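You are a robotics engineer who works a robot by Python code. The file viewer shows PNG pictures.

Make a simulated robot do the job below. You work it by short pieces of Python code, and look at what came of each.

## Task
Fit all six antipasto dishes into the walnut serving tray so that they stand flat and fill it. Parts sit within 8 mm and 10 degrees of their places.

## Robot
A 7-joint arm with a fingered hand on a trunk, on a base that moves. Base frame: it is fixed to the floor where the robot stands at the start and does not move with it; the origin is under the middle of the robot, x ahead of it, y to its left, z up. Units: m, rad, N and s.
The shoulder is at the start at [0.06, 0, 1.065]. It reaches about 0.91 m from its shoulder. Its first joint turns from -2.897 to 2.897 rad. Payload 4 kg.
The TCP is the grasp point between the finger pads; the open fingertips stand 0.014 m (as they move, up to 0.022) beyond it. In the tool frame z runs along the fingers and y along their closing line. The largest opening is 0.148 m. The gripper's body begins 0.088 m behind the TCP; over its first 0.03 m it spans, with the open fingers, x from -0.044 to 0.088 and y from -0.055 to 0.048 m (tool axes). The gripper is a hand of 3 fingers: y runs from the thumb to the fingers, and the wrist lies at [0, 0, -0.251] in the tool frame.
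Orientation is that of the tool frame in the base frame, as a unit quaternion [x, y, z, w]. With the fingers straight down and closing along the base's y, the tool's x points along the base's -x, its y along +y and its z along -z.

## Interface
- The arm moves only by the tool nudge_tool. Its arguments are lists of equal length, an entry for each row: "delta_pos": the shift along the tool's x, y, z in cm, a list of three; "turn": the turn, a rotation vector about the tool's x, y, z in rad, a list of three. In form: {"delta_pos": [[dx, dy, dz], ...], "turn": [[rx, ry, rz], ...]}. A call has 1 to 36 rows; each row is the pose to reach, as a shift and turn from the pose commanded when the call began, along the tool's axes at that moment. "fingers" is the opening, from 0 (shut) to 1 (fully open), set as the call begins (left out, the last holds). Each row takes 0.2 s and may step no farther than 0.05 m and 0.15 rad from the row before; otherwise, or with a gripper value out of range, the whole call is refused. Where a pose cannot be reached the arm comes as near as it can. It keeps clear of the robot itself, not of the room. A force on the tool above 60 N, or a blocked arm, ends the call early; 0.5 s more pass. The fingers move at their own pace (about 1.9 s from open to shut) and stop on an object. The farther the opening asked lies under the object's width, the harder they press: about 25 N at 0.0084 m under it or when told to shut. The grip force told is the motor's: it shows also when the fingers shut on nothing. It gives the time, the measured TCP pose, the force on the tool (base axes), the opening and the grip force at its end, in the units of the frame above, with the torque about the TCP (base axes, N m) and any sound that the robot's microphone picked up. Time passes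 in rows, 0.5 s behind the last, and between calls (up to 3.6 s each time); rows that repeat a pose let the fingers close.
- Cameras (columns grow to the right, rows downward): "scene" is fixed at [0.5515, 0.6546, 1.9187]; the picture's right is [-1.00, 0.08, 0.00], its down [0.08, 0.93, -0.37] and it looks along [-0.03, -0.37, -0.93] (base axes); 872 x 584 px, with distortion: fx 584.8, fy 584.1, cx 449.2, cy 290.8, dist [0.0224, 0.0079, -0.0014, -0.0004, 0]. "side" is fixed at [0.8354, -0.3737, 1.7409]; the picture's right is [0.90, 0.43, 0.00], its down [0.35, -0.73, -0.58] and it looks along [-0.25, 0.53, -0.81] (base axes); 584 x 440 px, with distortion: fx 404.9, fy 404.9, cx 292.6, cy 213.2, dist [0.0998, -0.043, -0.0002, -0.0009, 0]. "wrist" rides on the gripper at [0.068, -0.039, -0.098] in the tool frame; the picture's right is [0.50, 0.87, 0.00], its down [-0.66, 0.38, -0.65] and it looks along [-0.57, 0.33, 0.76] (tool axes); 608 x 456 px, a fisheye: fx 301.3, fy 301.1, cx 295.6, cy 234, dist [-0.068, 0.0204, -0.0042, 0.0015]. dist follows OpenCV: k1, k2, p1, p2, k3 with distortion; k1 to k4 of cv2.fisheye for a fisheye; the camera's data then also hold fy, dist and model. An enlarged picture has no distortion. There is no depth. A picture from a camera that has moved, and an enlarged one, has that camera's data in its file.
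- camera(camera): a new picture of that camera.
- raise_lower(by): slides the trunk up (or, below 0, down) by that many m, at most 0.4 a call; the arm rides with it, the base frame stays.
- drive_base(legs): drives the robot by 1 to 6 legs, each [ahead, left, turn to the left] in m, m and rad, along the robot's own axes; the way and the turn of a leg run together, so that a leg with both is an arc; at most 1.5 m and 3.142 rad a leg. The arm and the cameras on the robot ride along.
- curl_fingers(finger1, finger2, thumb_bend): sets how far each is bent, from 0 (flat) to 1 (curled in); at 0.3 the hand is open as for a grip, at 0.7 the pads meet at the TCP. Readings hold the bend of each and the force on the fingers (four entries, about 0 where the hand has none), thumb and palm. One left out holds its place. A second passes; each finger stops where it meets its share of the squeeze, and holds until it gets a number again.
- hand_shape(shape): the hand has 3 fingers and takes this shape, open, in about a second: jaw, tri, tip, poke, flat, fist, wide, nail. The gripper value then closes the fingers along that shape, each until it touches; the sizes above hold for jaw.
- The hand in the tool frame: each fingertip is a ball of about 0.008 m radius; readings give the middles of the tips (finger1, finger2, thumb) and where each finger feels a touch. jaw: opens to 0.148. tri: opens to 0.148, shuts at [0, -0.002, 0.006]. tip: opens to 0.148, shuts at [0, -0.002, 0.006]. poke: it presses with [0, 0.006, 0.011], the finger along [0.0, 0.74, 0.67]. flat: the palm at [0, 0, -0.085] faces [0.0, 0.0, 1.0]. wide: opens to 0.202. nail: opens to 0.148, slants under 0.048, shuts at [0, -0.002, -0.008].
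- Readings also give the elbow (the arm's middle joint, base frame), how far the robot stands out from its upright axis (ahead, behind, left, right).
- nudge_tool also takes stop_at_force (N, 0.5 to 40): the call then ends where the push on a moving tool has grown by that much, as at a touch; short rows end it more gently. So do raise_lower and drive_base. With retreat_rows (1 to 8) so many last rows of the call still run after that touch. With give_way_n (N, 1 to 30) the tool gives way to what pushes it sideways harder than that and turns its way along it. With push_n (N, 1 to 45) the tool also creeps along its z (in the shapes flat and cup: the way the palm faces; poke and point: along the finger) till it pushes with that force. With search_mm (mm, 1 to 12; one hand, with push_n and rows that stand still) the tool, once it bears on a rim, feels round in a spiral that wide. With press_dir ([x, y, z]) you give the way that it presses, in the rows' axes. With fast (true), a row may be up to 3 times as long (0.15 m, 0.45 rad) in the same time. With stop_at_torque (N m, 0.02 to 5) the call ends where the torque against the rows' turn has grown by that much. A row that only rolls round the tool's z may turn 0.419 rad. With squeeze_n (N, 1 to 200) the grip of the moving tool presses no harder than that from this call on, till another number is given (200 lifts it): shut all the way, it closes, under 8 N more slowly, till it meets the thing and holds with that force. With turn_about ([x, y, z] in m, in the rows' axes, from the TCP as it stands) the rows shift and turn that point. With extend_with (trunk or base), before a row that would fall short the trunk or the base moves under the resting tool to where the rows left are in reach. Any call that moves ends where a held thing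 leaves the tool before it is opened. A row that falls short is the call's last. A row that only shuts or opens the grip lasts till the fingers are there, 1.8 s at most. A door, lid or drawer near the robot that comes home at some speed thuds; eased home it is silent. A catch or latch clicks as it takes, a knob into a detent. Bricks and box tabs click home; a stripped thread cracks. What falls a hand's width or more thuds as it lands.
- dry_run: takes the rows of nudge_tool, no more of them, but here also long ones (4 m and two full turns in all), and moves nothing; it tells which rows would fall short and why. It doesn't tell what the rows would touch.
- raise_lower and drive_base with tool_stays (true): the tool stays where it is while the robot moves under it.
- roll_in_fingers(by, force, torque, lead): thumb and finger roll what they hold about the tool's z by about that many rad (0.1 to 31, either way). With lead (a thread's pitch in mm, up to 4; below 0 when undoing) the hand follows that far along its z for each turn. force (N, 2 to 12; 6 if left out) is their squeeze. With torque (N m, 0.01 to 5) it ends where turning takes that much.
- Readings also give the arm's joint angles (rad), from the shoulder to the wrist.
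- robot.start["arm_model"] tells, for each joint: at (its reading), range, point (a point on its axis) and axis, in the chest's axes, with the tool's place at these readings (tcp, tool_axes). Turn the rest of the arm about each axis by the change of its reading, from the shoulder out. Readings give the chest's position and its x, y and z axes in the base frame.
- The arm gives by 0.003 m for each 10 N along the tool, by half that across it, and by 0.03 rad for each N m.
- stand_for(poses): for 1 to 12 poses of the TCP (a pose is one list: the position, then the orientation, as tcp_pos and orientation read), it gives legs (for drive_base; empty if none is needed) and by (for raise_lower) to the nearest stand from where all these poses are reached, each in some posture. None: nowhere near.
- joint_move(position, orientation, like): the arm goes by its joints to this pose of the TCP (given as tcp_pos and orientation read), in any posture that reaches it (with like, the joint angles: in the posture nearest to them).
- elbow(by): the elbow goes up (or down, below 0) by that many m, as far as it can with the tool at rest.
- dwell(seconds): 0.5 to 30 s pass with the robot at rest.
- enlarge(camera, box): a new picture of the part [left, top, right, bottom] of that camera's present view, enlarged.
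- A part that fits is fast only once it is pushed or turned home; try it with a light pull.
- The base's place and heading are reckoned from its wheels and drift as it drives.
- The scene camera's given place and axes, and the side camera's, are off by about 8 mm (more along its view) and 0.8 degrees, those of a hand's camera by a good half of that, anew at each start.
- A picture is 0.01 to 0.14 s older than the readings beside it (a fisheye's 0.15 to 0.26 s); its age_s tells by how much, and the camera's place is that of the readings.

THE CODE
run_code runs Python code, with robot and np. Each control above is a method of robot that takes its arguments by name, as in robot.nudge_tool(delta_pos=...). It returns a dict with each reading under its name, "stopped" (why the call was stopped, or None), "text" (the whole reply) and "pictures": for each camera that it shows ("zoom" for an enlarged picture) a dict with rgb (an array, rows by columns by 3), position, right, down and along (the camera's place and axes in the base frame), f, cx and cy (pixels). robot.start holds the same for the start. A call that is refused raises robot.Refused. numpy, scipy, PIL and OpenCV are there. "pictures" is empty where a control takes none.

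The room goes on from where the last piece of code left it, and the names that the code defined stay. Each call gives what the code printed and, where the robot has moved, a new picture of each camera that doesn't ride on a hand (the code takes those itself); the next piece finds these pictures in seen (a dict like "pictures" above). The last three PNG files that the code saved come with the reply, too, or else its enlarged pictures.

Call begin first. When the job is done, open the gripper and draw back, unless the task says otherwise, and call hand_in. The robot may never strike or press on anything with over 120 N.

Request:
begin()

```text
The code runs in /workdir/runs/start0.
time: 0.0
tcp_pos: [0.4076, -0.1439, 1.0454]
orientation: [0.0, 1.0, 0.0, 0.0]
force: [-0.2, 0.4, -1.0]
moment: [-0.04, 0.01, -0.03]
grip_width: 0.1479
gripper_force: 0.1
shape: jaw
bend: [0.3, 0.3, 0.3]
finger forces: [0.0, 0.0, 0.0, 0.0, 0.0, 0.0]
fingertips: [[0.0712, 0.041, 0.0063], [-0.0711, 0.0411, 0.006], [0.0003, -0.0816, 0.0064]]
joint angles: [0.356, 0.093, -0.04, 1.904, 0.003, 1.145, -1.967]
elbow: [0.1221, -0.025, 1.3969]
trunk travel left (down, up): [-0.5, 0.09]
robot x, y, heading: [-0.001, -0.0012, 0.003]
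stands out: [0.491, 0.285, 0.337, 0.261]
chest position: [-0.0001, 0.0002, 1.0648]
chest axes: [[1.0, 0.0, 0.0], [0.0, 1.0, 0.0], [0.0, 0.0, 1.0]]
at 0 s; pictures: scene, side
```

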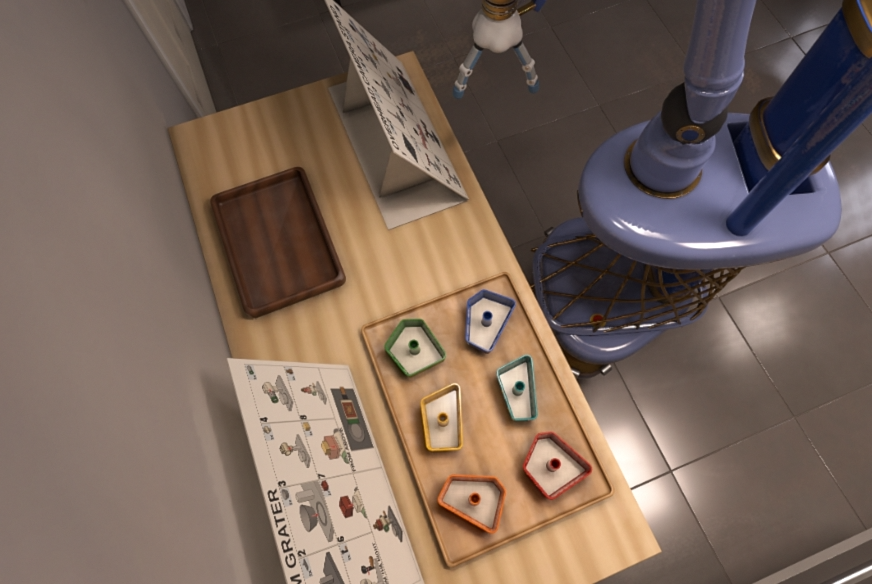

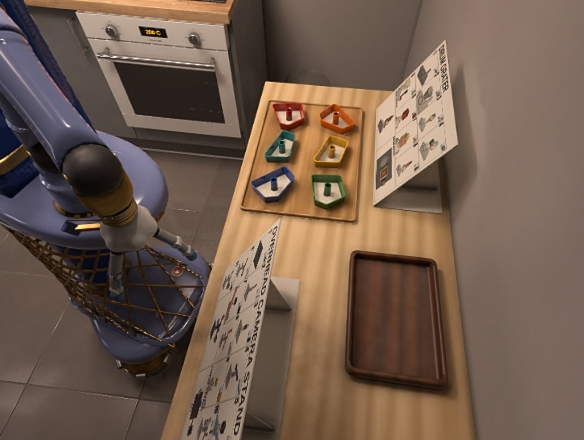

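```python
print(robot.start.keys())
print(robot.start['arm_model'])
print(robot.start['pictures'].keys())
for k,v in robot.start['pictures'].items():
    print(k,{a:b for a,b in v.items() if a!='rgb'})
from PIL import Image
z1=robot.enlarge(camera='scene',box=[350,260,630,580])
z2=robot.enlarge(camera='scene',box=[190,150,370,330])
z3=robot.enlarge(camera='side',box=[230,85,380,235])
for z in (z1,z2,z3):
    print(z['text'])
    p=z['pictures']['zoom']; print(p['rgb'].shape,{a:b for a,b in p.items() if a!='rgb'})
```

```text
dict_keys(['stopped', 'text', 'time', 'tcp_pos', 'orientation', 'force', 'moment', 'grip_width', 'gripper_force', 'shape', 'bend', 'finger forces', 'fingertips', 'joint angles', 'elbow', 'trunk travel left (down, up)', 'robot x, y, heading', 'stands out', 'chest position', 'chest axes', 'pictures', 'arm_model'])
{'at': [0.35535, 0.09303, -0.03962, 1.90415, 0.00419, 1.14459, -1.96768], 'range': [[-2.86234, 2.86234], [-1.46608, 2.05949], [-2.56563, 2.56563], [0.03491, 2.56563], [-2.86234, 2.86234], [-2.00713, 2.00713], [-3.00197, 3.00197]], 'point': [[0.06, 0.0, -0.1617], [0.06, 0.0, 0.0002], [0.0688, -0.0033, 0.1007], [0.1228, -0.0249, 0.332], [0.2237, -0.067, 0.3224], [0.4084, -0.1443, 0.2315], [0.4084, -0.1443, 0.1615]], 'axis': [[0.0, 0.0, -1.0], [0.3479, 0.9375, 0.0], [0.087, -0.0323, 0.9957], [0.3847, 0.923, -0.0036], [0.8398, -0.3517, -0.4135], [0.3863, 0.9224, 0.0002], [-0.0001, 0.0003, -1.0]], 'slides': [False, False, False, False, False, False, False], 'tcp': [0.4084, -0.1443, -0.0192], 'tool_axes': [[-1.0, -0.0002, 0.0001], [-0.0002, 1.0, 0.0003], [-0.0001, 0.0003, -1.0]]}
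dict_keys(['scene', 'wrist', 'side'])
scene {'position': array([0.5515, 0.6546, 1.9187]), 'right': array([-0.9967,  0.0816,  0.    ]), 'down': array([ 0.0759,  0.9272, -0.3667]), 'along': array([-0.0299, -0.3655, -0.9303]), 'f': 584.8, 'cx': 449.2, 'cy': 290.8, 'fy': 584.1, 'dist': array([ 0.0224,  0.0079, -0.0014, -0.0004,  0.    ]), 'model': 'radial', 'age_s': 0.097}
wrist {'position': array([ 0.3412, -0.1823,  1.1425]), 'right': array([-5.00e-01,  8.66e-01, -4.00e-04]), 'down': array([0.6547, 0.3782, 0.6544]), 'along': array([ 0.567,  0.327, -0.756]), 'f': 301.3, 'cx': 295.6, 'cy': 234.0, 'fy': 301.1, 'dist': array([-0.068 ,  0.0204, -0.0042,  0.0015]), 'model': 'fisheye', 'age_s': 0.215}
side {'position': array([ 0.8354, -0.3737,  1.7409]), 'right': array([0.9048, 0.4259, 0.    ]), 'down': array([ 0.3456, -0.7342, -0.5844]), 'along': array([-0.2489,  0.5287, -0.8115]), 'f': 404.9, 'cx': 292.6, 'cy': 213.2, 'fy': 404.9, 'dist': array([ 0.0998, -0.043 , -0.0002, -0.0009,  0.    ]), 'model': 'radial', 'age_s': 0.079}
1.83 times; it has an f, cx and cy of its own
(583, 872, 3) {'position': array([0.5515, 0.6546, 1.9187]), 'right': array([-0.9967,  0.0816,  0.    ]), 'down': array([ 0.0759,  0.9272, -0.3667]), 'along': array([-0.0299, -0.3655, -0.9303]), 'f': 1069.0, 'cx': 361.5, 'cy': 56.2, 'age_s': 0.097}
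3.24 times; it has an f, cx and cy of its own
(583, 872, 3) {'position': array([0.5515, 0.6546, 1.9187]), 'right': array([-0.9967,  0.0816,  0.    ]), 'down': array([ 0.0759,  0.9272, -0.3667]), 'along': array([-0.0299, -0.3655, -0.9303]), 'f': 1897.6, 'cx': 982.4, 'cy': 456.1, 'age_s': 0.097}
2.98 times; it has an f, cx and cy of its own
(443, 584, 3) {'position': array([ 0.8354, -0.3737,  1.7409]), 'right': array([0.9048, 0.4259, 0.    ]), 'down': array([ 0.3456, -0.7342, -0.5844]), 'along': array([-0.2489,  0.5287, -0.8115]), 'f': 1205.1, 'cx': 255.3, 'cy': 377.9, 'age_s': 0.079}
at 0 s; pictures: 002_zoom.png, 003_zoom.png, 004_zoom.png
```

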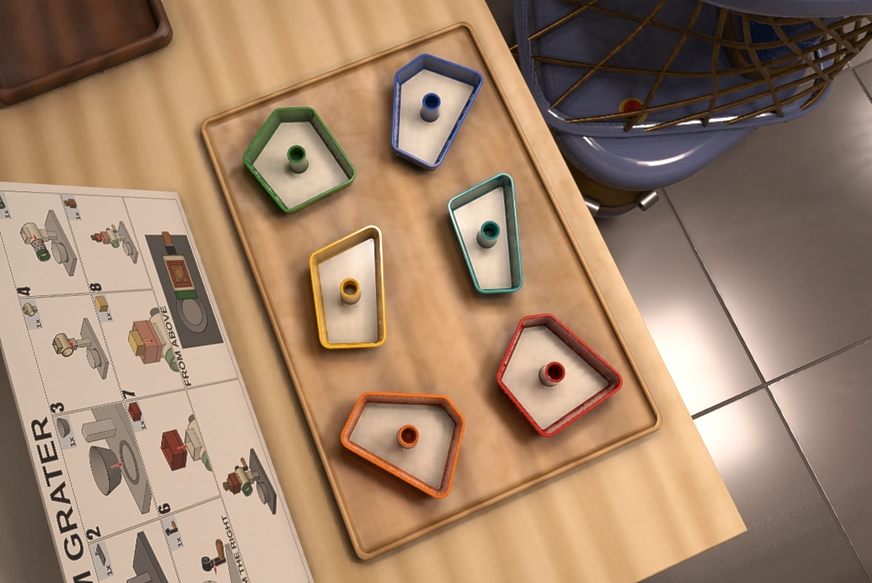

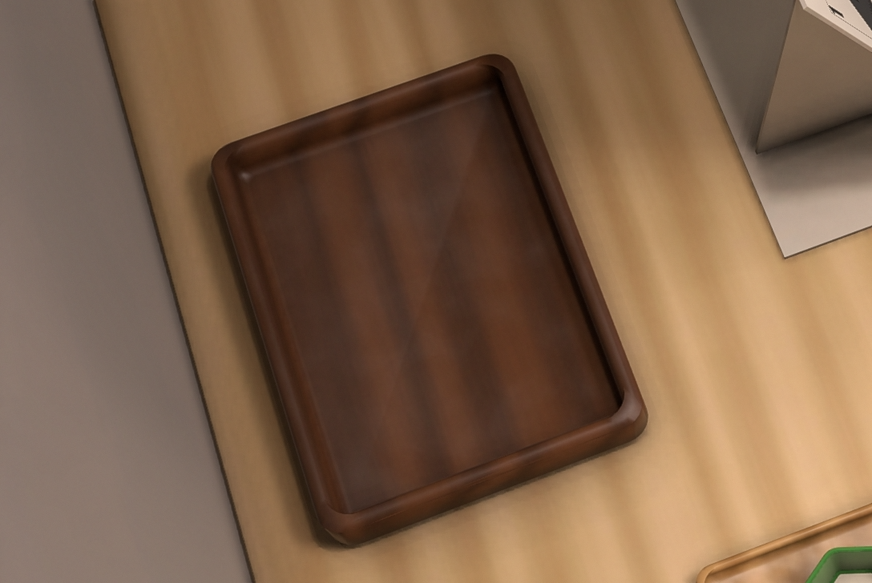

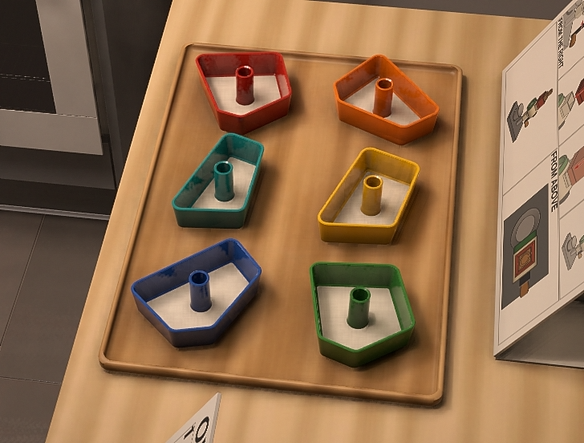

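```python
import cv2, pickle
def save(p,name): Image.fromarray(p['rgb'] if isinstance(p,dict) else p).save(name)
def ray(p,u,v):
    fx=p['f']; fy=p.get('fy',fx)
    uv=np.array([[[u,v]]],float)
    K=np.array([[fx,0,p['cx']],[0,fy,p['cy']],[0,0,1.]])
    if 'dist' in p and p.get('model')=='fisheye':
        x,y=cv2.fisheye.undistortPoints(uv,K,np.array(p['dist'],float))[0,0]
    elif 'dist' in p:
        x,y=cv2.undistortPoints(uv,K,np.array(p['dist'],float))[0,0]
    else:
        x,y=(u-p['cx'])/fx,(v-p['cy'])/fy
    d=x*np.array(p['right'])+y*np.array(p['down'])+np.array(p['along'])
    return d/np.linalg.norm(d)
def onz(p,u,v,z):
    d=ray(p,u,v); o=np.array(p['position']); return o+d*(z-o[2])/d[2]
def proj(p,P):
    P=np.atleast_2d(P)-np.array(p['position'])
    R=np.array([p['right'],p['down'],p['along']]); c=P@np.linalg.inv(R)
    fx=p['f']; fy=p.get('fy',fx)
    x=c[:,0]/c[:,2]; y=c[:,1]/c[:,2]
    if 'dist' in p and p.get('model')=='fisheye':
        r=np.hypot(c[:,0],c[:,1])+1e-12; th=np.arctan2(r,c[:,2]); k=p['dist']
        td=th*(1+k[0]*th**2+k[1]*th**4+k[2]*th**6+k[3]*th**8)
        x=c[:,0]/r*td; y=c[:,1]/r*td
    elif 'dist' in p:
        k1,k2,p1,p2,k3=p['dist']; r2=x*x+y*y; s=1+k1*r2+k2*r2**2+k3*r2**3
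        x,y=x*s+2*p1*x*y+p2*(r2+2*x*x), y*s+p1*(r2+2*y*y)+2*p2*x*y
    return np.c_[fx*x+p['cx'],fy*y+p['cy']]
def tri(obs):
    A=np.zeros((3,3));b=np.zeros(3)
    for p,u,v in obs:
        d=ray(p,u,v);M=np.eye(3)-np.outer(d,d);A+=M;b+=M@np.array(p['position'])
    X=np.linalg.solve(A,b)
    e=[np.linalg.norm(np.cross(X-np.array(p['position']),ray(p,u,v))) for p,u,v in obs]
    return X,e
Z1=z1['pictures']['zoom'];Z2=z2['pictures']['zoom'];Z3=z3['pictures']['zoom']
tops={'green':((296,153),(360,294)),'blue':((431,101),(199,277)),'teal':((489,229),(222,168)),'yellow':((350,288),(373,182)),'red':((555,372),(245,71)),'orange':((408,436),(385,84))}
for k,(a,b) in tops.items():
    print(k,tri([(Z1,*a),(Z3,*b)]))
print('board',tri([(Z1,203,121),(Z3,441,403)]),tri([(Z1,467,23),(Z3,101,363)]),tri([(Z1,660,425),(Z3,187,44)]),tri([(Z1,361,558),(Z3,463,67)]))
S=robot.start['pictures']
print('table',tri([(S['scene'],661,552),(S['side'],266,82)]))
save(S['wrist'],'w.png')
ZS={}
for k,c in dict(green=(414,347),blue=(488,320),teal=(517,388),yellow=(442,417),red=(556,465),orange=(472,503)).items():
    ZS[k]=robot.enlarge(camera='scene',box=[c[0]-72,c[1]-48,c[0]+72,c[1]+48])['pictures']['zoom']
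im=np.vstack([np.hstack([ZS[k]['rgb'][:,146:726] for k in ks]) for ks in (('green','blue','teal'),('yellow','red','orange'))])
save(im,'all.png')
ZT2=robot.enlarge(camera='side',box=[320,240,470,400])['pictures']['zoom']
save(ZT2,'t2.png')
```

```text
green (array([0.60201241, 0.33858375, 0.84836936]), [np.float64(0.008557488072903683), np.float64(0.008557488072903744)])
blue (array([0.45407494, 0.29303231, 0.84813938]), [np.float64(0.00643864361321046), np.float64(0.006438643613210428)])
teal (array([0.41008681, 0.43436052, 0.85077315]), [np.float64(0.00610313915015693), np.float64(0.006103139150156862)])
yellow (array([0.55721155, 0.48197378, 0.84993139]), [np.float64(0.0088969327622325), np.float64(0.008896932762232681)])
red (array([0.36645682, 0.5781272 , 0.85454241]), [np.float64(0.0076498625171028695), np.float64(0.007649862517103024)])
orange (array([0.51371525, 0.6242584 , 0.85338992]), [np.float64(0.00900627618903272), np.float64(0.009006276189032826)])
board (array([0.70701969, 0.28135766, 0.80432291]), [np.float64(0.012520883475826127), np.float64(0.012520883475826075)]) (array([0.39900484, 0.18845771, 0.80389019]), [np.float64(0.006221443169535144), np.float64(0.006221443169534997)]) (array([0.26469403, 0.63288669, 0.81729551]), [np.float64(0.007178241439080179), np.float64(0.007178241439080315)]) (array([0.56956469, 0.72706947, 0.81930283]), [np.float64(0.012248139454194017), np.float64(0.012248139454193858)])
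table (array([0.19710343, 0.73452963, 0.80205444]), [np.float64(0.007975751861935146), np.float64(0.007975751861935209)])
at 0 s; pictures: w.png, all.png, t2.png
```

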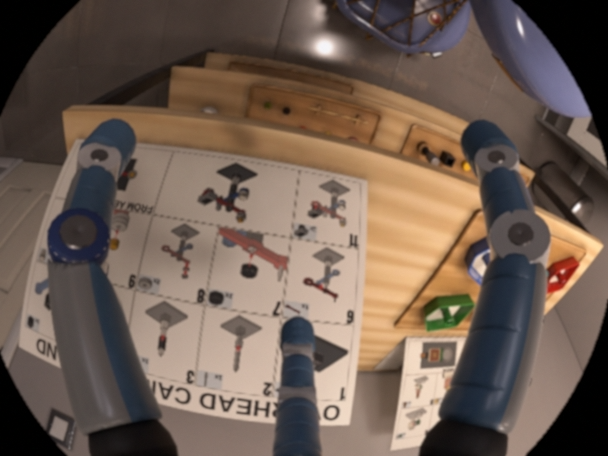

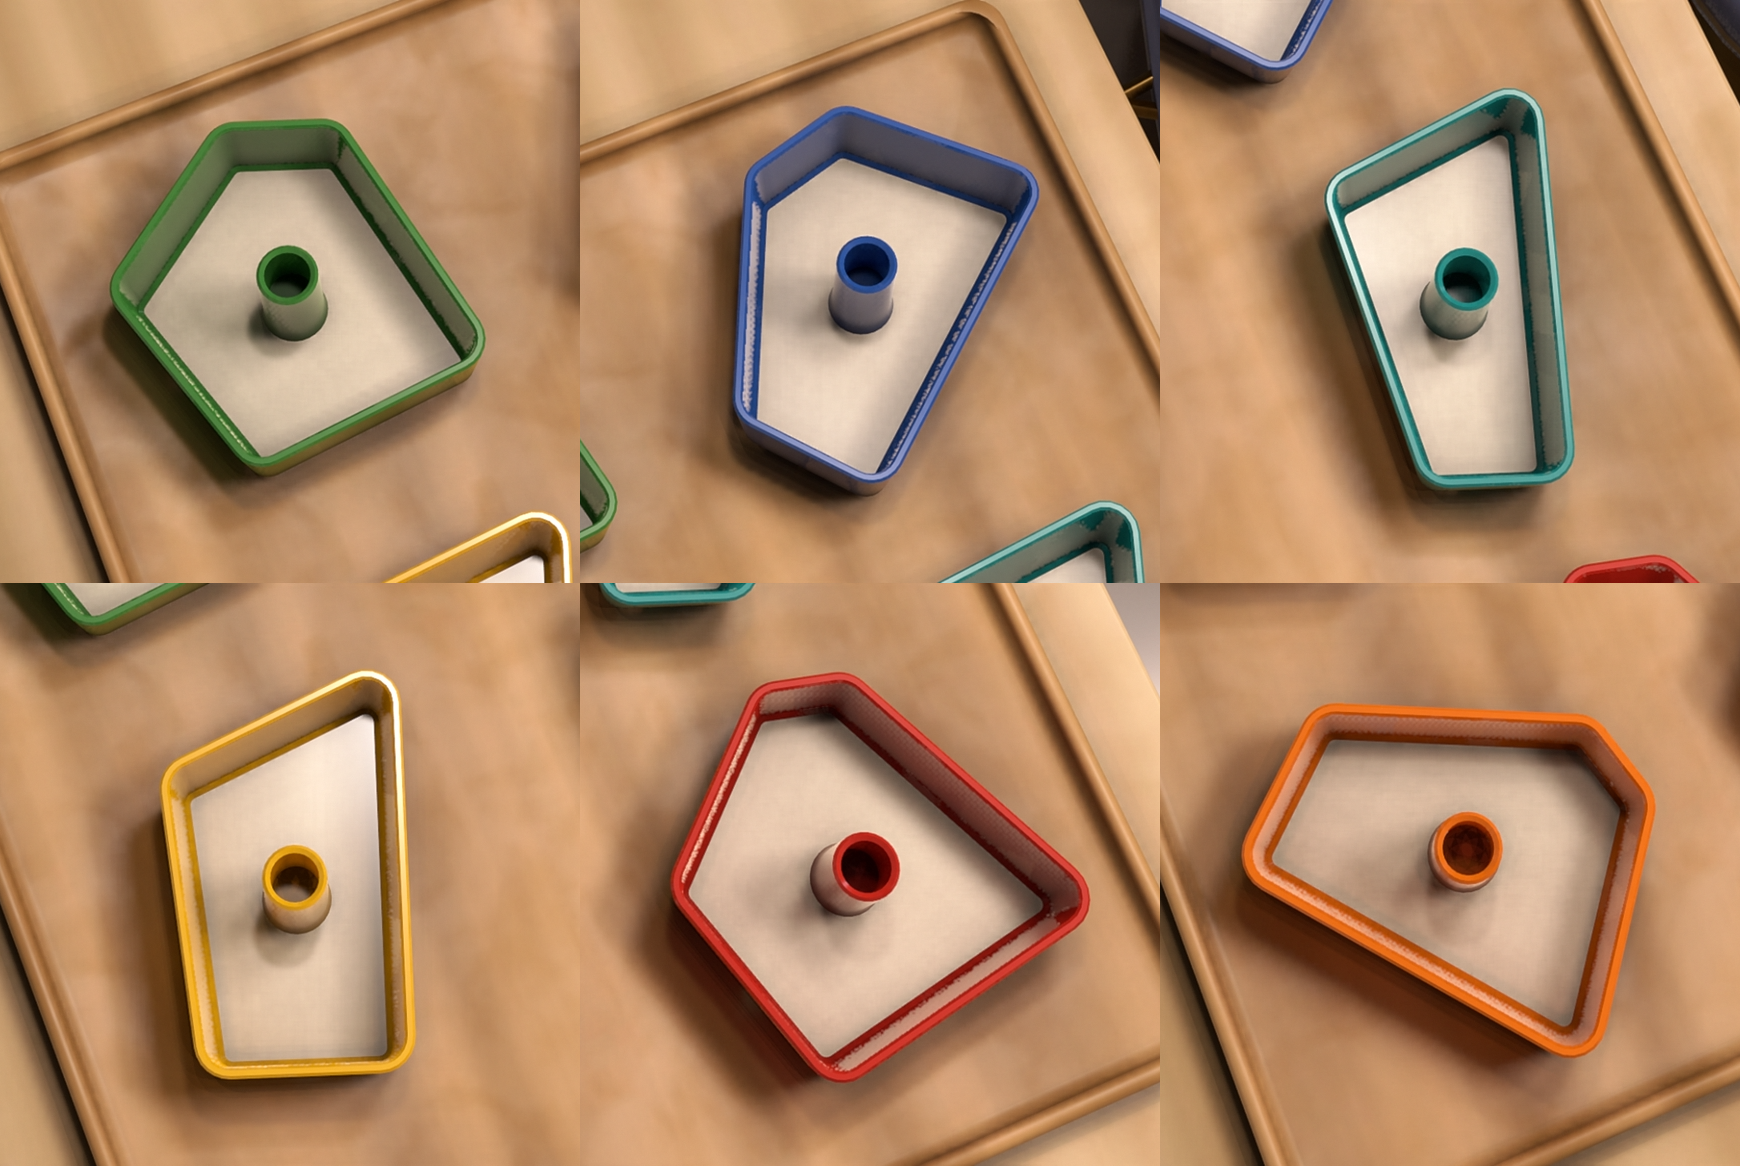

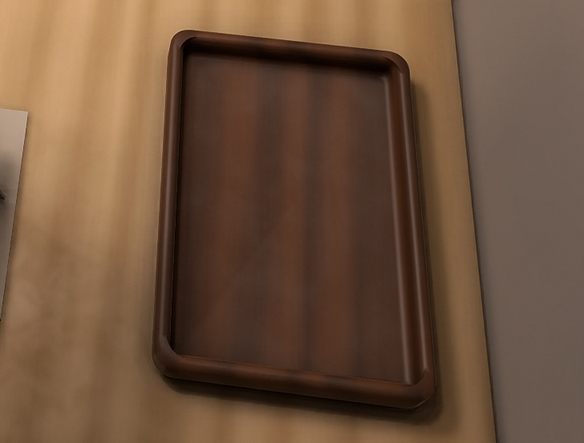

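```python
off={'green':(0,0),'blue':(580,0),'teal':(1160,0),'yellow':(0,583),'red':(580,583),'orange':(1160,583)}
man={'green':[(215,121),(340,118),(492,350),(260,470),(105,293)],
'blue':[(843,103),(1047,178),(889,493),(733,416),(745,171)],
'teal':[(1538,73),(1576,483),(1419,488),(1322,183)],
'yellow':[(398,655),(416,1074),(198,1080),(159,768)],
'red':[(755,682),(848,670),(1101,903),(838,1091),(666,893)],
'orange':[(1312,702),(1598,715),(1658,795),(1594,1070),(1233,868)]}
tc={'green':(287,274),'blue':(866,264),'teal':(1466,277),'yellow':(295,876),'red':(866,866),'orange':(1469,845)}
ZR=0.838; ZP=0.851
poly={};cen={}
def info(P):
    n=len(P);L=[np.linalg.norm(P[(i+1)%n]-P[i]) for i in range(n)]
    A=[]
    for i in range(n):
        a=P[i-1]-P[i];b=P[(i+1)%n]-P[i];A.append(np.degrees(np.arccos(a@b/np.linalg.norm(a)/np.linalg.norm(b))))
    ar=0.5*sum(P[i][0]*P[(i+1)%n][1]-P[i][1]*P[(i+1)%n][0] for i in range(n))
    return np.round(np.array(L)*1000,1),np.round(A,1),round(ar*1e4,1)
for k in man:
    P=np.array([onz(ZS[k],u-off[k][0]+146,v-off[k][1],ZR)[:2] for u,v in man[k]])
    P=P[::-1]
    poly[k]=P
    cen[k]=onz(ZS[k],tc[k][0]-off[k][0]+146,tc[k][1]-off[k][1],ZP)[:2]
    print(k,cen[k].round(4),*info(P))
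T=np.array([onz(Z2,u,v,0.825)[:2] for u,v in [(222,152),(500,60),(630,408),(328,522)]])[::-1]
print(T,info(T))
T2=np.array([onz(ZT2,u,v,0.825)[:2] for u,v in [(184,36),(400,58),(427,388),(168,352)]])[::-1]
print(T2,info(T2))
print(np.linalg.norm(onz(ZS['orange'],1435-1160+146,845-583,ZP)-onz(ZS['orange'],1503-1160+146,845-583,ZP)))
```

```text
green [0.5934 0.3379] [75.9 81.4 91.1 40.2 66.1] [108.5 103.5  85.5 121.1 121.4] 83.8
blue [0.448  0.2922] [ 83.1  54.9 118.8  70.9  40.2] [129.6 114.   89.8  84.6 121.9] 85.6
teal [0.4031 0.4332] [ 97.5  47.4 127.7  77.5] [101.3 104.   89.6  65.1] 67.3
yellow [0.5487 0.4792] [ 93.4  64.6 125.8  81.2] [107.4  96.6  89.5  66.5] 76.8
red [0.3582 0.5755] [71.9 95.4 96.5 28.2 67.3] [113.5  97.8  76.7 129.  123. ] 83.4
orange [0.504  0.6208] [115.1  76.2  27.7  83.3  50.9] [ 91.2  78.  127.2 129.6 114. ] 77.4
[[ 0.91851327  0.23541356]
 [ 0.73351104  0.17466151]
 [ 0.81748824 -0.08813113]
 [ 0.99991931 -0.03157012]] (array([194.7, 275.9, 191. , 279.1]), array([88.8, 90.5, 90.5, 90.3]), np.float64(535.1))
[[ 0.84176407 -0.09421551]
 [ 1.03054036 -0.03493014]
 [ 0.9416781   0.24073701]
 [ 0.75538981  0.17860928]] (array([197.9, 289.6, 196.4, 286.2]), array([90.1, 89.6, 89.4, 90.9]), np.float64(567.5))
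0.019310733581043446
at 0 s; pictures: none, as the robot has not moved
```

```python
sc=S['scene'];sd=S['side']
for nm,uv in dict(tFL=(661,552),tFR=(415,52),tBR=(168,128),plate1=(389,228),plate2=(467,199),plate3=(329,88)).items():
    print(nm,onz(sc,*uv,0.80).round(3))
print('sign top',tri([(sc,393,152),(sd,283,217)]))
print('sign2 top',tri([(sc,228,358),(sd,459,145)]))
print('sign2 bot',tri([(sc,350,365),(sd,374,206)]))
print('side edge',onz(sd,266,82,0.8),onz(sd,163,439,0.8))
a=robot.enlarge(camera='scene',box=[480,90,872,400]);b=robot.enlarge(camera='side',box=[0,120,320,440]);c=robot.enlarge(camera='scene',box=[300,0,620,240])
Zb1=a['pictures']['zoom'];Zb2=b['pictures']['zoom'];Zb3=c['pictures']['zoom']
for P in ([0.9,0.17,0.86],[0.95,0.0,0.86],[0.5,0.62,0.86]):
    r=robot.stand_for(poses=[P+[0,1,0,0]]);print(r['text'])
```

```text
tFL [0.188 0.733 0.8  ]
tFR [ 0.547 -0.415  0.8  ]
tBR [ 1.124 -0.236  0.8  ]
plate1 [0.632 0.06  0.8  ]
plate2 [0.459 0.003 0.8  ]
plate3 [ 0.757 -0.323  0.8  ]
sign top (array([0.60607752, 0.05231066, 1.05884801]), [np.float64(0.006350072729488091), np.float64(0.006350072729488136)])
sign2 top (array([0.87853928, 0.40060707, 1.06176185]), [np.float64(0.01410104392323847), np.float64(0.014101043923238582)])
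sign2 bot (array([0.73539433, 0.35805549, 0.80069272]), [np.float64(0.013989377885888743), np.float64(0.01398937788588885)])
side edge [0.20452651 0.73661855 0.8       ] [ 0.54959055 -0.37349961  0.8       ]
legs: None
by: None
legs: None
by: None
legs: [[0.0, 0.375, 0.0]]
by: 0.0
at 0 s; pictures: scene, side, 012_zoom.png, 013_zoom.png, 014_zoom.png
```

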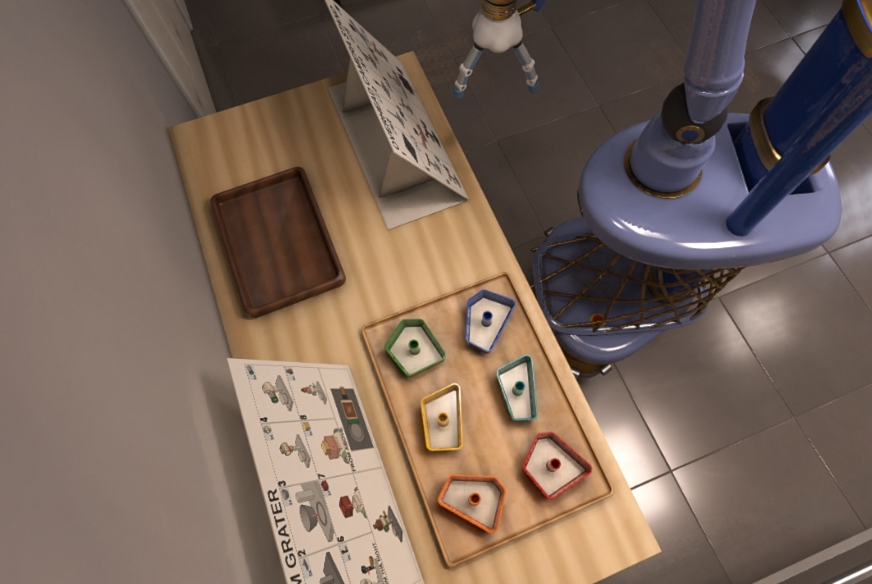

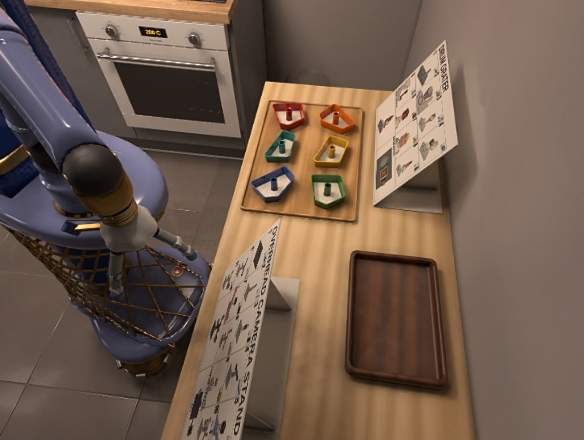

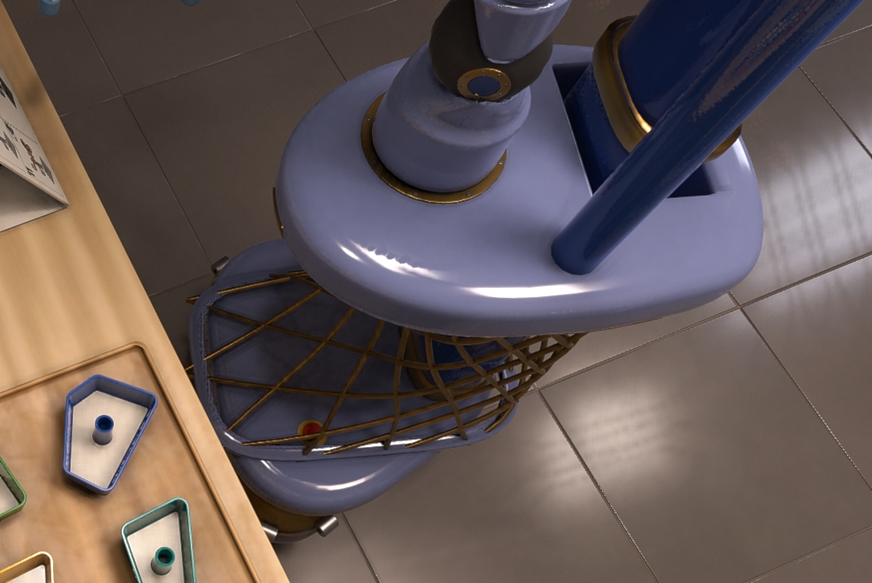

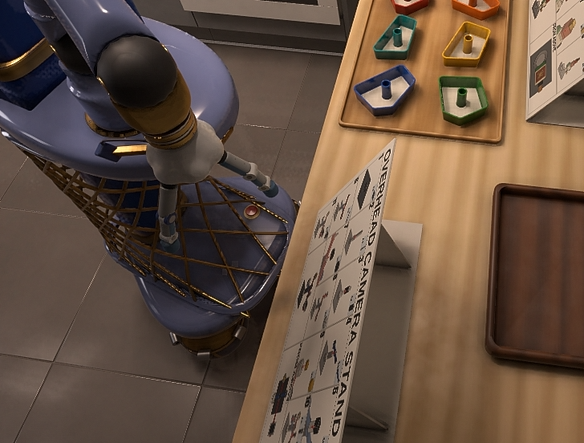

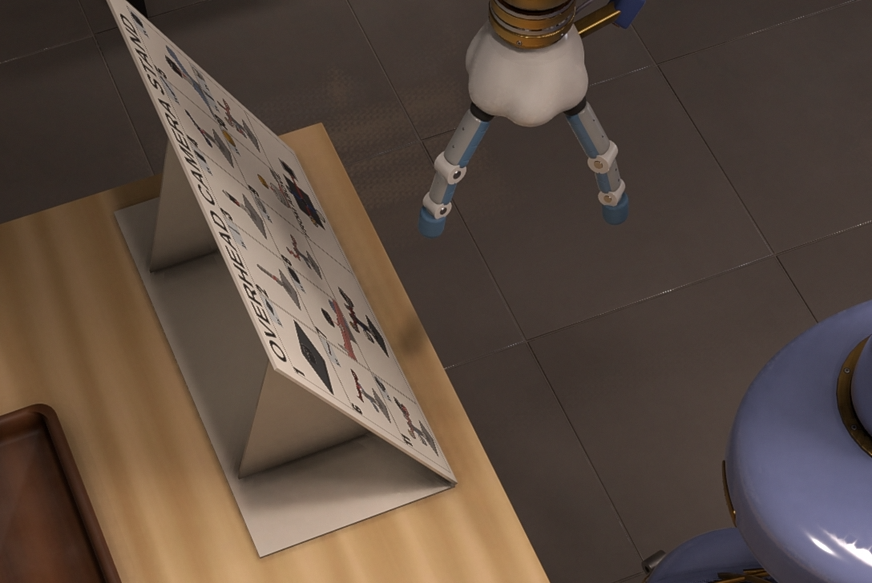

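```python
from scipy.spatial.transform import Rotation as Rot
a=robot.enlarge(camera='wrist',box=[140,0,560,200]);Zw=a['pictures']['zoom']
th=np.radians(17.4); nU=np.array([np.cos(th),np.sin(th),0]); nV=np.array([-np.sin(th),np.cos(th),0])
def uv(P): P=np.array(P); return np.array([P[0]*nU[0]+P[1]*nU[1],P[0]*nV[0]+P[1]*nV[1]])
def xy(u,v): return (u*nU+v*nV)[:2]
R0=Rot.from_quat([0,1,0,0])
for u in (0.78,0.80,0.82,0.85,0.88,0.9):
  for tilt in (0,15,30):
    R=Rot.from_rotvec(-np.radians(tilt)*nV)*Rot.from_euler('z',th)*R0
    r=robot.stand_for(poses=[list(xy(u,-0.19))+[0.85]+list(R.as_quat())]);print(u,tilt,r['text'].replace('\n',' '))
```

```text
0.78 0 legs: [[0.15, -0.075, 0.0]] by: 0.0
0.78 15 legs: [[0.15, -0.075, 0.0]] by: 0.0
0.78 30 legs: [[0.15, -0.075, 0.0]] by: 0.0
0.8 0 legs: [[0.15, -0.075, 0.0]] by: 0.0
0.8 15 legs: [[0.15, -0.075, 0.0]] by: 0.0
0.8 30 legs: [[0.15, -0.075, 0.0]] by: 0.0
0.82 0 legs: None by: None
0.82 15 legs: [[0.15, -0.075, 0.0]] by: 0.0
0.82 30 legs: [[0.15, -0.075, 0.0]] by: 0.0
0.85 0 legs: None by: None
0.85 15 legs: [[0.15, -0.075, 0.0]] by: 0.0
0.85 30 legs: [[0.15, -0.075, 0.0]] by: 0.0
0.88 0 legs: None by: None
0.88 15 legs: None by: None
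0.88 30 legs: [[0.15, -0.075, 0.0]] by: 0.0
0.9 0 legs: None by: None
0.9 15 legs: None by: None
0.9 30 legs: [[0.15, -0.075, 0.0]] by: 0.0
at 0 s; pictures: scene, side, 019_zoom.png
```

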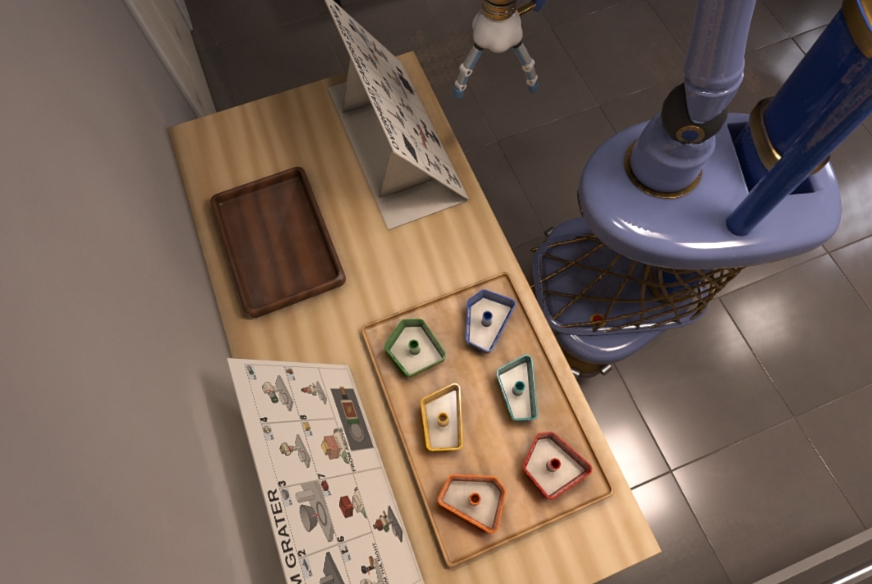

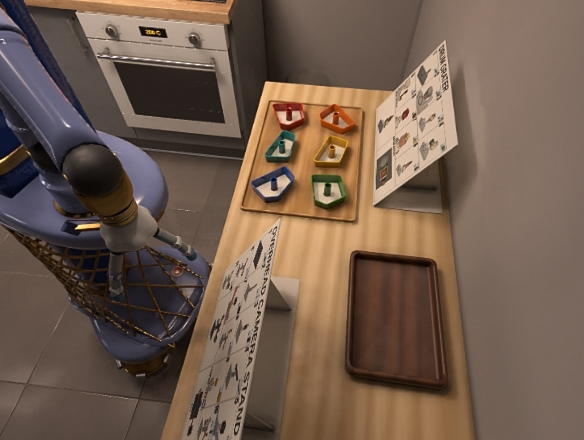

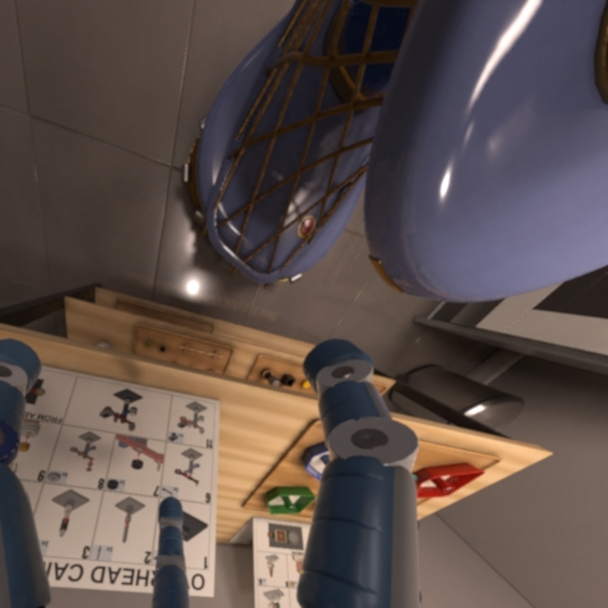

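```python
from scipy.spatial.transform import Slerp
ST={'r':robot.start}
def upd(r):
    if 'tcp_pos' in r: ST['r']=r
    return r
def pose():
    r=ST['r']; return np.array(r['tcp_pos']),Rot.from_quat(r['orientation'])
def brief(r):
    print('t',r.get('time'),'tcp',np.round(r['tcp_pos'],4),'uv',uv(r['tcp_pos']).round(4),'F',r['force'],'w',r['grip_width'],'q',r['joint angles'],'stop',r['stopped'])
def rows_to(wps,step=0.03,rstep=0.10,p0=None,R0_=None):
    if p0 is None: p0,R0_=pose()
    dp=[];tr=[];pc,Rc=p0,R0_
    for (p,R) in wps:
        p=np.array(p,float); R=Rc if R is None else R
        rv=(R*Rc.inv()).as_rotvec()
        n=max(1,int(np.ceil(max(np.linalg.norm(p-pc)/step,np.linalg.norm(rv)/rstep))))
        for i in range(1,n+1):
            s=i/n
            pi=pc+s*(p-pc);Ri=Rot.from_rotvec(s*rv)*Rc
            dp.append((R0_.inv().apply(pi-p0)*100).tolist());tr.append((R0_.inv()*Ri).as_rotvec().tolist())
        pc,Rc=p,R
    return dp,tr
def go(p,R=None,step=0.03,rstep=0.10,quiet=False,hold=0,**kw):
    p=np.array(p,float)
    while True:
        p0,Rc=pose(); Rt=Rc if R is None else R
        dp,tr=rows_to([(p,Rt)],step,rstep)
        last=len(dp)+hold<=36
        if last: dp+= [dp[-1]]*hold; tr+=[tr[-1]]*hold
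        else: dp=dp[:28];tr=tr[:28]
        r=upd(robot.nudge_tool(delta_pos=dp,turn=tr,**kw))
        if last or r['stopped']: break
    if not quiet or r['stopped']: brief(r)
    return r
def cam(c): return robot.camera(camera=c)['pictures'][c]
def zoom(c,box): return robot.enlarge(camera=c,box=[int(round(b)) for b in box])['pictures']['zoom']
def Rz(a): return Rot.from_euler('z',a,degrees=True)
# kinematics
AM=robot.start['arm_model']
def fk(q):
    R=np.eye(3);t=np.zeros(3);pts=[]
    for i in range(7):
        p=np.array(AM['point'][i]);a=np.array(AM['axis'][i]);a=a/np.linalg.norm(a)
        pts.append(R@p+t)
        Ri=Rot.from_rotvec(a*(q[i]-AM['at'][i])).as_matrix()
        t=R@(p-Ri@p)+t;R=R@Ri
    return R@np.array(AM['tcp'])+t,R@np.array(AM['tool_axes']).T,pts
print(tri([(Zb1,311,429),(Zb2,252,211)]))
W=[S['wrist']]
r=go([0.36,-0.10,1.13]);print(r['text']);print(r['pictures'].keys())
r=go([0.27,-0.28,1.13],Rz(-30)*R0)
W.append(cam('wrist'));save(W[-1],'w1.png')
print(r['stands out'])
r=go([0.10,-0.42,1.13],Rz(-30)*R0)
W.append(cam('wrist'));save(W[-1],'w2.png')
print(r['stands out'])
```

```text
(array([0.07332186, 0.13106548, 0.26156707]), [np.float64(0.008843912350698506), np.float64(0.00884391235069844)])
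t 1.3 tcp [ 0.3611 -0.1017  1.1306] uv [ 0.3142 -0.205 ] F [0.4, 0.0, -0.7] w 0.1479 q [0.316, -0.129, -0.007, 1.881, -0.002, 1.388, -1.895] stop None
time: 1.3
tcp_pos: [0.3611, -0.1017, 1.1306]
orientation: [0.0, 1.0, -0.001, 0.001]
force: [0.4, 0.0, -0.7]
moment: [0.01, -0.03, 0.01]
grip_width: 0.1479
gripper_force: 0.0
shape: jaw
bend: [0.3, 0.3, 0.3]
finger forces: [0.1, 0.0, 0.0, 0.0, 0.0, 0.0]
fingertips: [[0.0712, 0.041, 0.0063], [-0.0711, 0.0411, 0.006], [0.0003, -0.0816, 0.0064]]
joint angles: [0.316, -0.129, -0.007, 1.881, -0.002, 1.388, -1.895]
elbow: [0.056, 0.0023, 1.4036]
joints allow a turn about the tool's z of: [4.887, -1.047]
trunk travel left (down, up): [-0.5, 0.09]
robot x, y, heading: [-0.001, -0.0012, 0.003]
stands out: [0.444, 0.285, 0.337, 0.261]
chest position: [0.0001, 0.0002, 1.0648]
chest axes: [[1.0, 0.0, -0.0002], [0.0, 1.0, 0.0001], [0.0002, -0.0001, 1.0]]
dict_keys([])
t 3.2 tcp [ 0.27   -0.2786  1.1285] uv [ 0.1743 -0.3466] F [0.3, 0.0, -0.2] w 0.1479 q [0.578, -0.035, -0.339, 1.787, -0.01, 1.395, -1.962] stop None
[0.36, 0.285, 0.338, 0.361]
t 5.3 tcp [ 0.0985 -0.4198  1.1295] uv [-0.0315 -0.43  ] F [0.2, 0.5, 0.2] w 0.1479 q [0.955, 0.216, -0.634, 1.527, 0.129, 1.44, -2.642] stop None
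[0.261, 0.285, 0.338, 0.503]
at 5 s; pictures: scene, side, w1.png, w2.png
```

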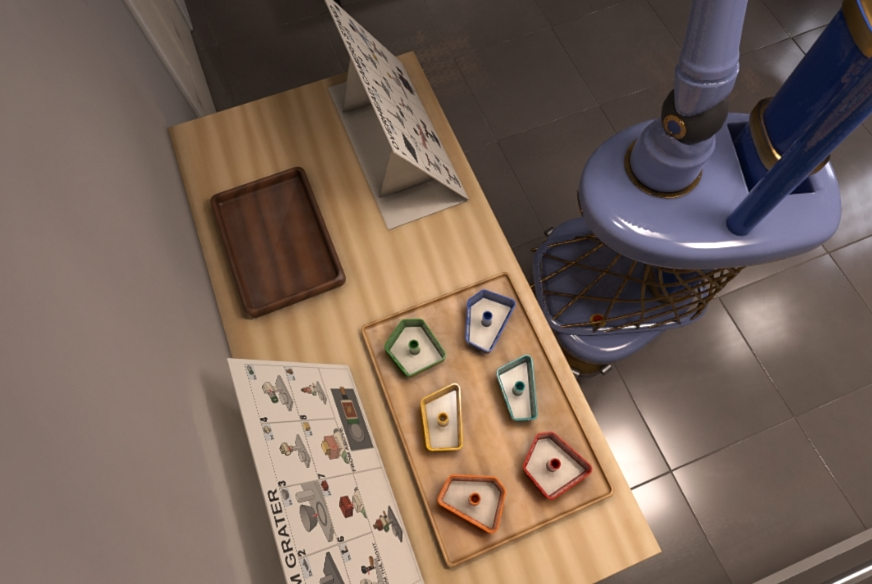

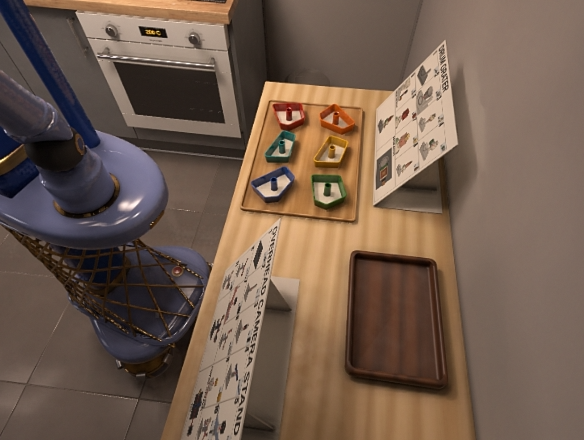

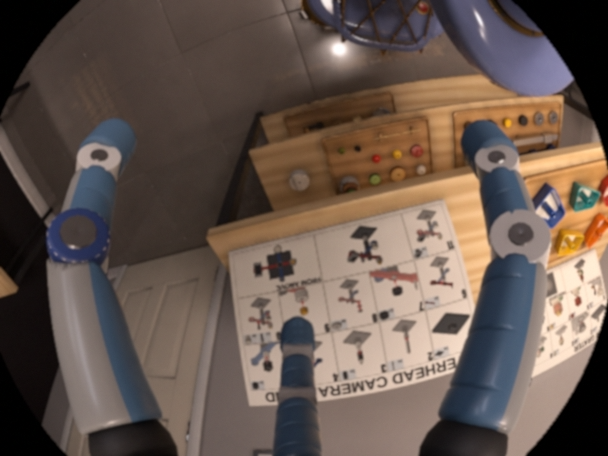

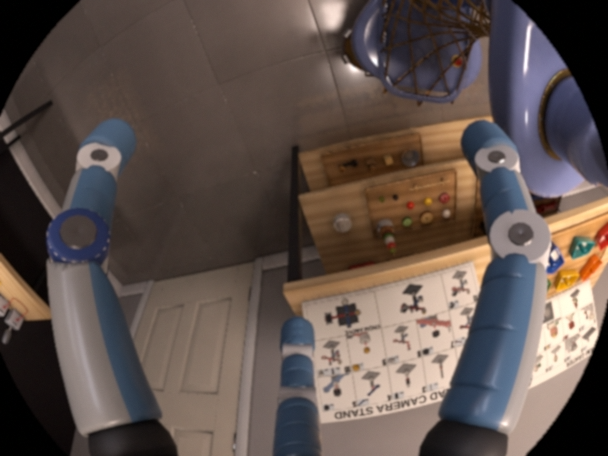

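```python
for nm,o in dict(top=[(65,108),(207,231),(283,285)],s1=[(172,67),(250,151),(298,196)],s2=[(207,54),(261,118),(299,153)]).items():
    X,e=tri([(W[i],*o[i]) for i in range(3)]);print(nm,X.round(3),uv(X).round(3),np.round(e,4))
a=zoom('wrist',[280,0,500,200]);save(a,'a.png')
```

```text
top [ 0.559 -0.45   0.787] [ 0.399 -0.597] [0.0047 0.0008 0.0055]
s1 [ 0.567 -0.412  0.403] [ 0.418 -0.562] [0.0022 0.0019 0.003 ]
s2 [ 0.572 -0.408  0.065] [ 0.423 -0.561] [0.004  0.0033 0.0072]
at 5 s; pictures: a.png
```

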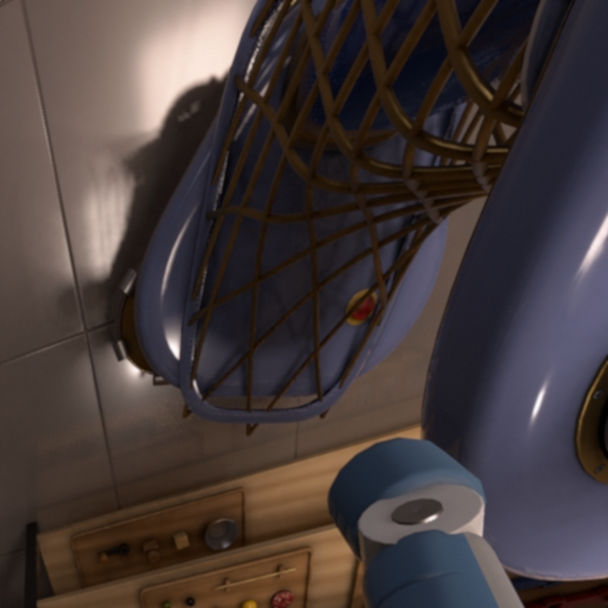

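```python
go([0.36,-0.10,1.14],R0);go([0.42,0.25,1.12],R0)
CAL=[]
def snap():
    robot.dwell(seconds=0.5)
    r=upd(robot.dwell(seconds=0.5)); p=cam('wrist'); return dict(p=p,tcp=np.array(r['tcp_pos']),q=np.array(r['orientation']),j=r['joint angles'])
go([0.47,0.38,1.00],Rz(30)*R0)
s=snap();CAL.append(s);save(s['p'],'w1.png')
p=s['p'];R=Rot.from_quat(s['q']);print(R.inv().apply(p['position']-s['tcp']),R.inv().apply(p['along']),R.inv().apply(p['right']))
save(zoom('wrist',[200,100,400,300]),'w2.png')
```

```text
t 8.6 tcp [ 0.363  -0.1011  1.1401] uv [ 0.3162 -0.205 ] F [-1.0, 0.3, 0.2] w 0.1479 q [0.335, -0.126, 0.016, 1.843, -0.003, 1.421, -1.885] stop None
t 11.5 tcp [0.4194 0.2481 1.1199] uv [0.4744 0.1113] F [-0.3, 0.1, -0.1] w 0.1479 q [-0.141, 0.264, 0.585, 1.496, -0.148, 1.426, -0.84] stop None
t 13.3 tcp [0.4696 0.3829 1.0022] uv [0.5626 0.2249] F [0.4, -0.1, 0.8] w 0.1479 q [-0.415, 0.749, 0.616, 1.162, -0.414, 1.349, -1.108] stop None
[ 0.06735161 -0.04171141 -0.09811564] [-0.56784831  0.3276072   0.75512837] [5.00405059e-01 8.65762212e-01 7.13107880e-04]
at 14 s; pictures: scene, side, w1.png, w2.png
```

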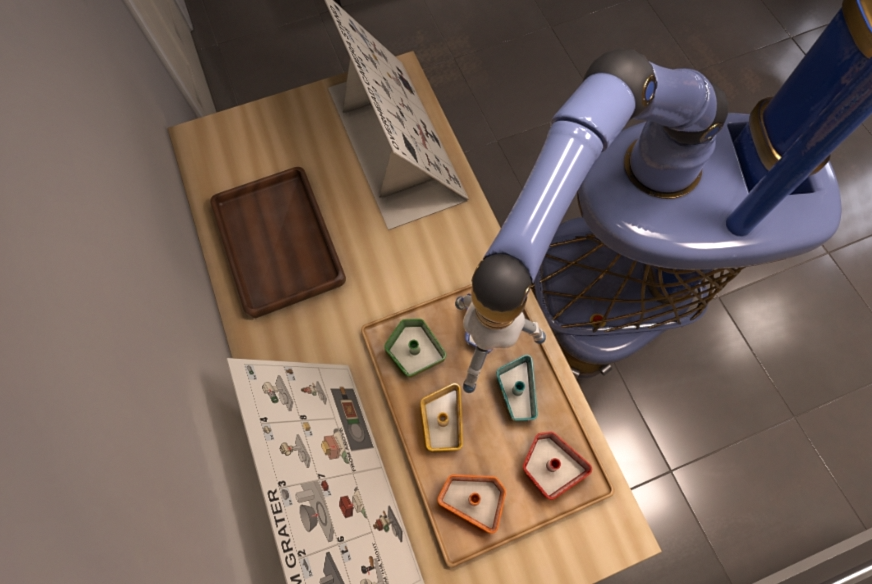

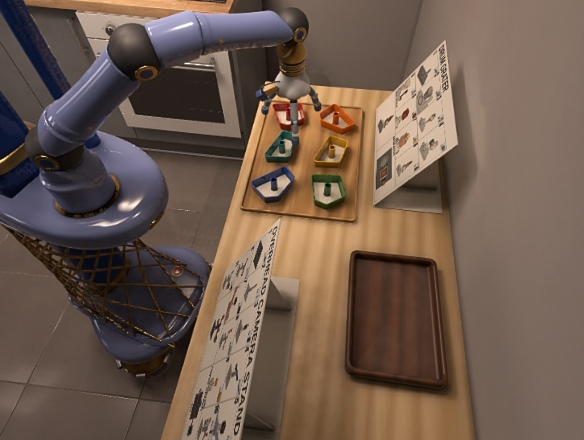

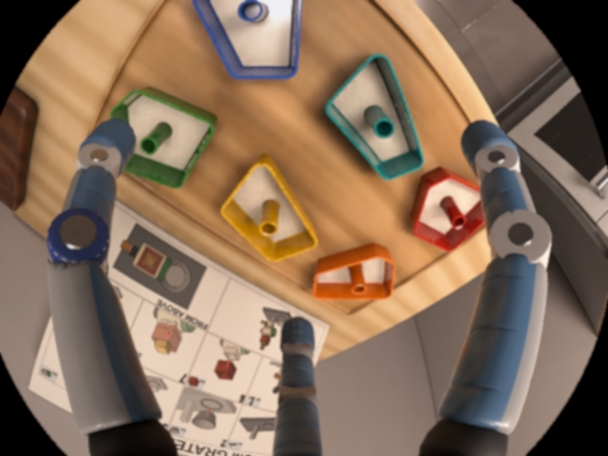

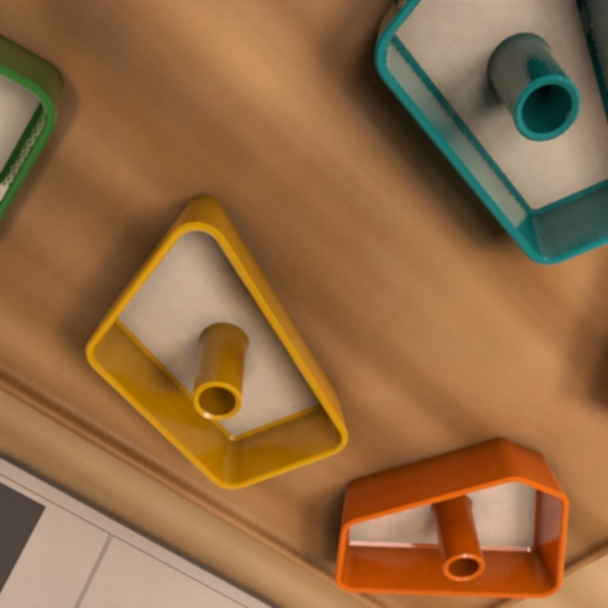

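```python
names=['green','blue','teal','yellow','red','orange']
TT={k:tri([(Z1,*tops[k][0]),(Z3,*tops[k][1])])[0] for k in names}
def wzooms(s,pts,half=50):
    s['z']={}
    for k,P in pts.items():
        u,v=proj(s['p'],P)[0]
        if 30<u<578 and 25<v<430 and np.hypot(u-295,v-234)<270:
            u=np.clip(u,half,608-half);v=np.clip(v,half,456-half)
            s['z'][k]=zoom('wrist',[u-half,v-half,u+half,v+half])
wzooms(CAL[0],TT)
for P,yaw in [([0.47,0.40,0.95],-40),([0.49,0.38,0.96],-120),([0.44,0.42,0.96],-190),([0.42,0.36,0.93],-80),([0.44,0.30,0.94],40),([0.40,0.36,0.95],100)]:
    go(P,Rz(yaw)*R0,rstep=0.12)
    s=snap();wzooms(s,TT);CAL.append(s)
    R=Rot.from_quat(s['q']);print(R.inv().apply(s['p']['position']-s['tcp']).round(4),list(s['z']))
save(np.vstack([np.hstack([c['p']['rgb'] for c in CAL[i:i+3]]) for i in (1,4)]),'w1.png')
```

```text
t 16.8 tcp [0.4694 0.3993 0.948 ] uv [0.5673 0.2407] F [0.5, 0.8, 0.1] w 0.1479 q [-0.585, 0.778, 0.337, 1.19, -0.251, 1.211, 0.052] stop None
[ 0.0689 -0.0387 -0.0967] ['green', 'blue', 'teal', 'yellow', 'orange']
t 20.5 tcp [0.4898 0.381  0.9606] uv [0.5813 0.2171] F [0.1, 0.8, 1.4] w 0.1479 q [-0.707, 0.75, 0.035, 1.161, -0.028, 1.227, 1.267] stop None
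[ 0.0687 -0.0384 -0.0985] ['green', 'blue', 'teal']
t 24.2 tcp [0.4405 0.4215 0.9596] uv [0.5464 0.2705] F [-0.1, 0.4, -0.5] w 0.1479 q [-0.958, 0.737, -0.216, 1.204, 0.155, 1.215, 2.491] stop None
[ 0.068  -0.0377 -0.0986] ['blue', 'teal', 'red']
t 28.7 tcp [0.4181 0.3591 0.9306] uv [0.5064 0.2176] F [-0.4, -0.5, 0.2] w 0.1479 q [-0.627, 0.593, 0.225, 1.56, -0.145, 1.005, 0.717] stop None
[ 0.0685 -0.0385 -0.0964] ['green', 'blue', 'teal', 'yellow']
t 33.8 tcp [0.4414 0.3007 0.9398] uv [0.5111 0.1549] F [0.3, -1.0, -0.1] w 0.1479 q [-0.176, 0.606, 0.684, 1.649, -0.431, 1.044, -1.279] stop None
[ 0.0688 -0.038  -0.0983] ['green', 'blue', 'teal', 'yellow', 'red', 'orange']
t 37.0 tcp [0.3989 0.3603 0.9502] uv [0.4884 0.2245] F [0.0, -0.2, 0.3] w 0.1479 q [-0.19, 0.71, 0.93, 1.595, -0.609, 1.152, -2.054] stop None
[ 0.0678 -0.0406 -0.0977] ['teal', 'yellow', 'red', 'orange']
at 38 s; pictures: scene, side, w1.png
```

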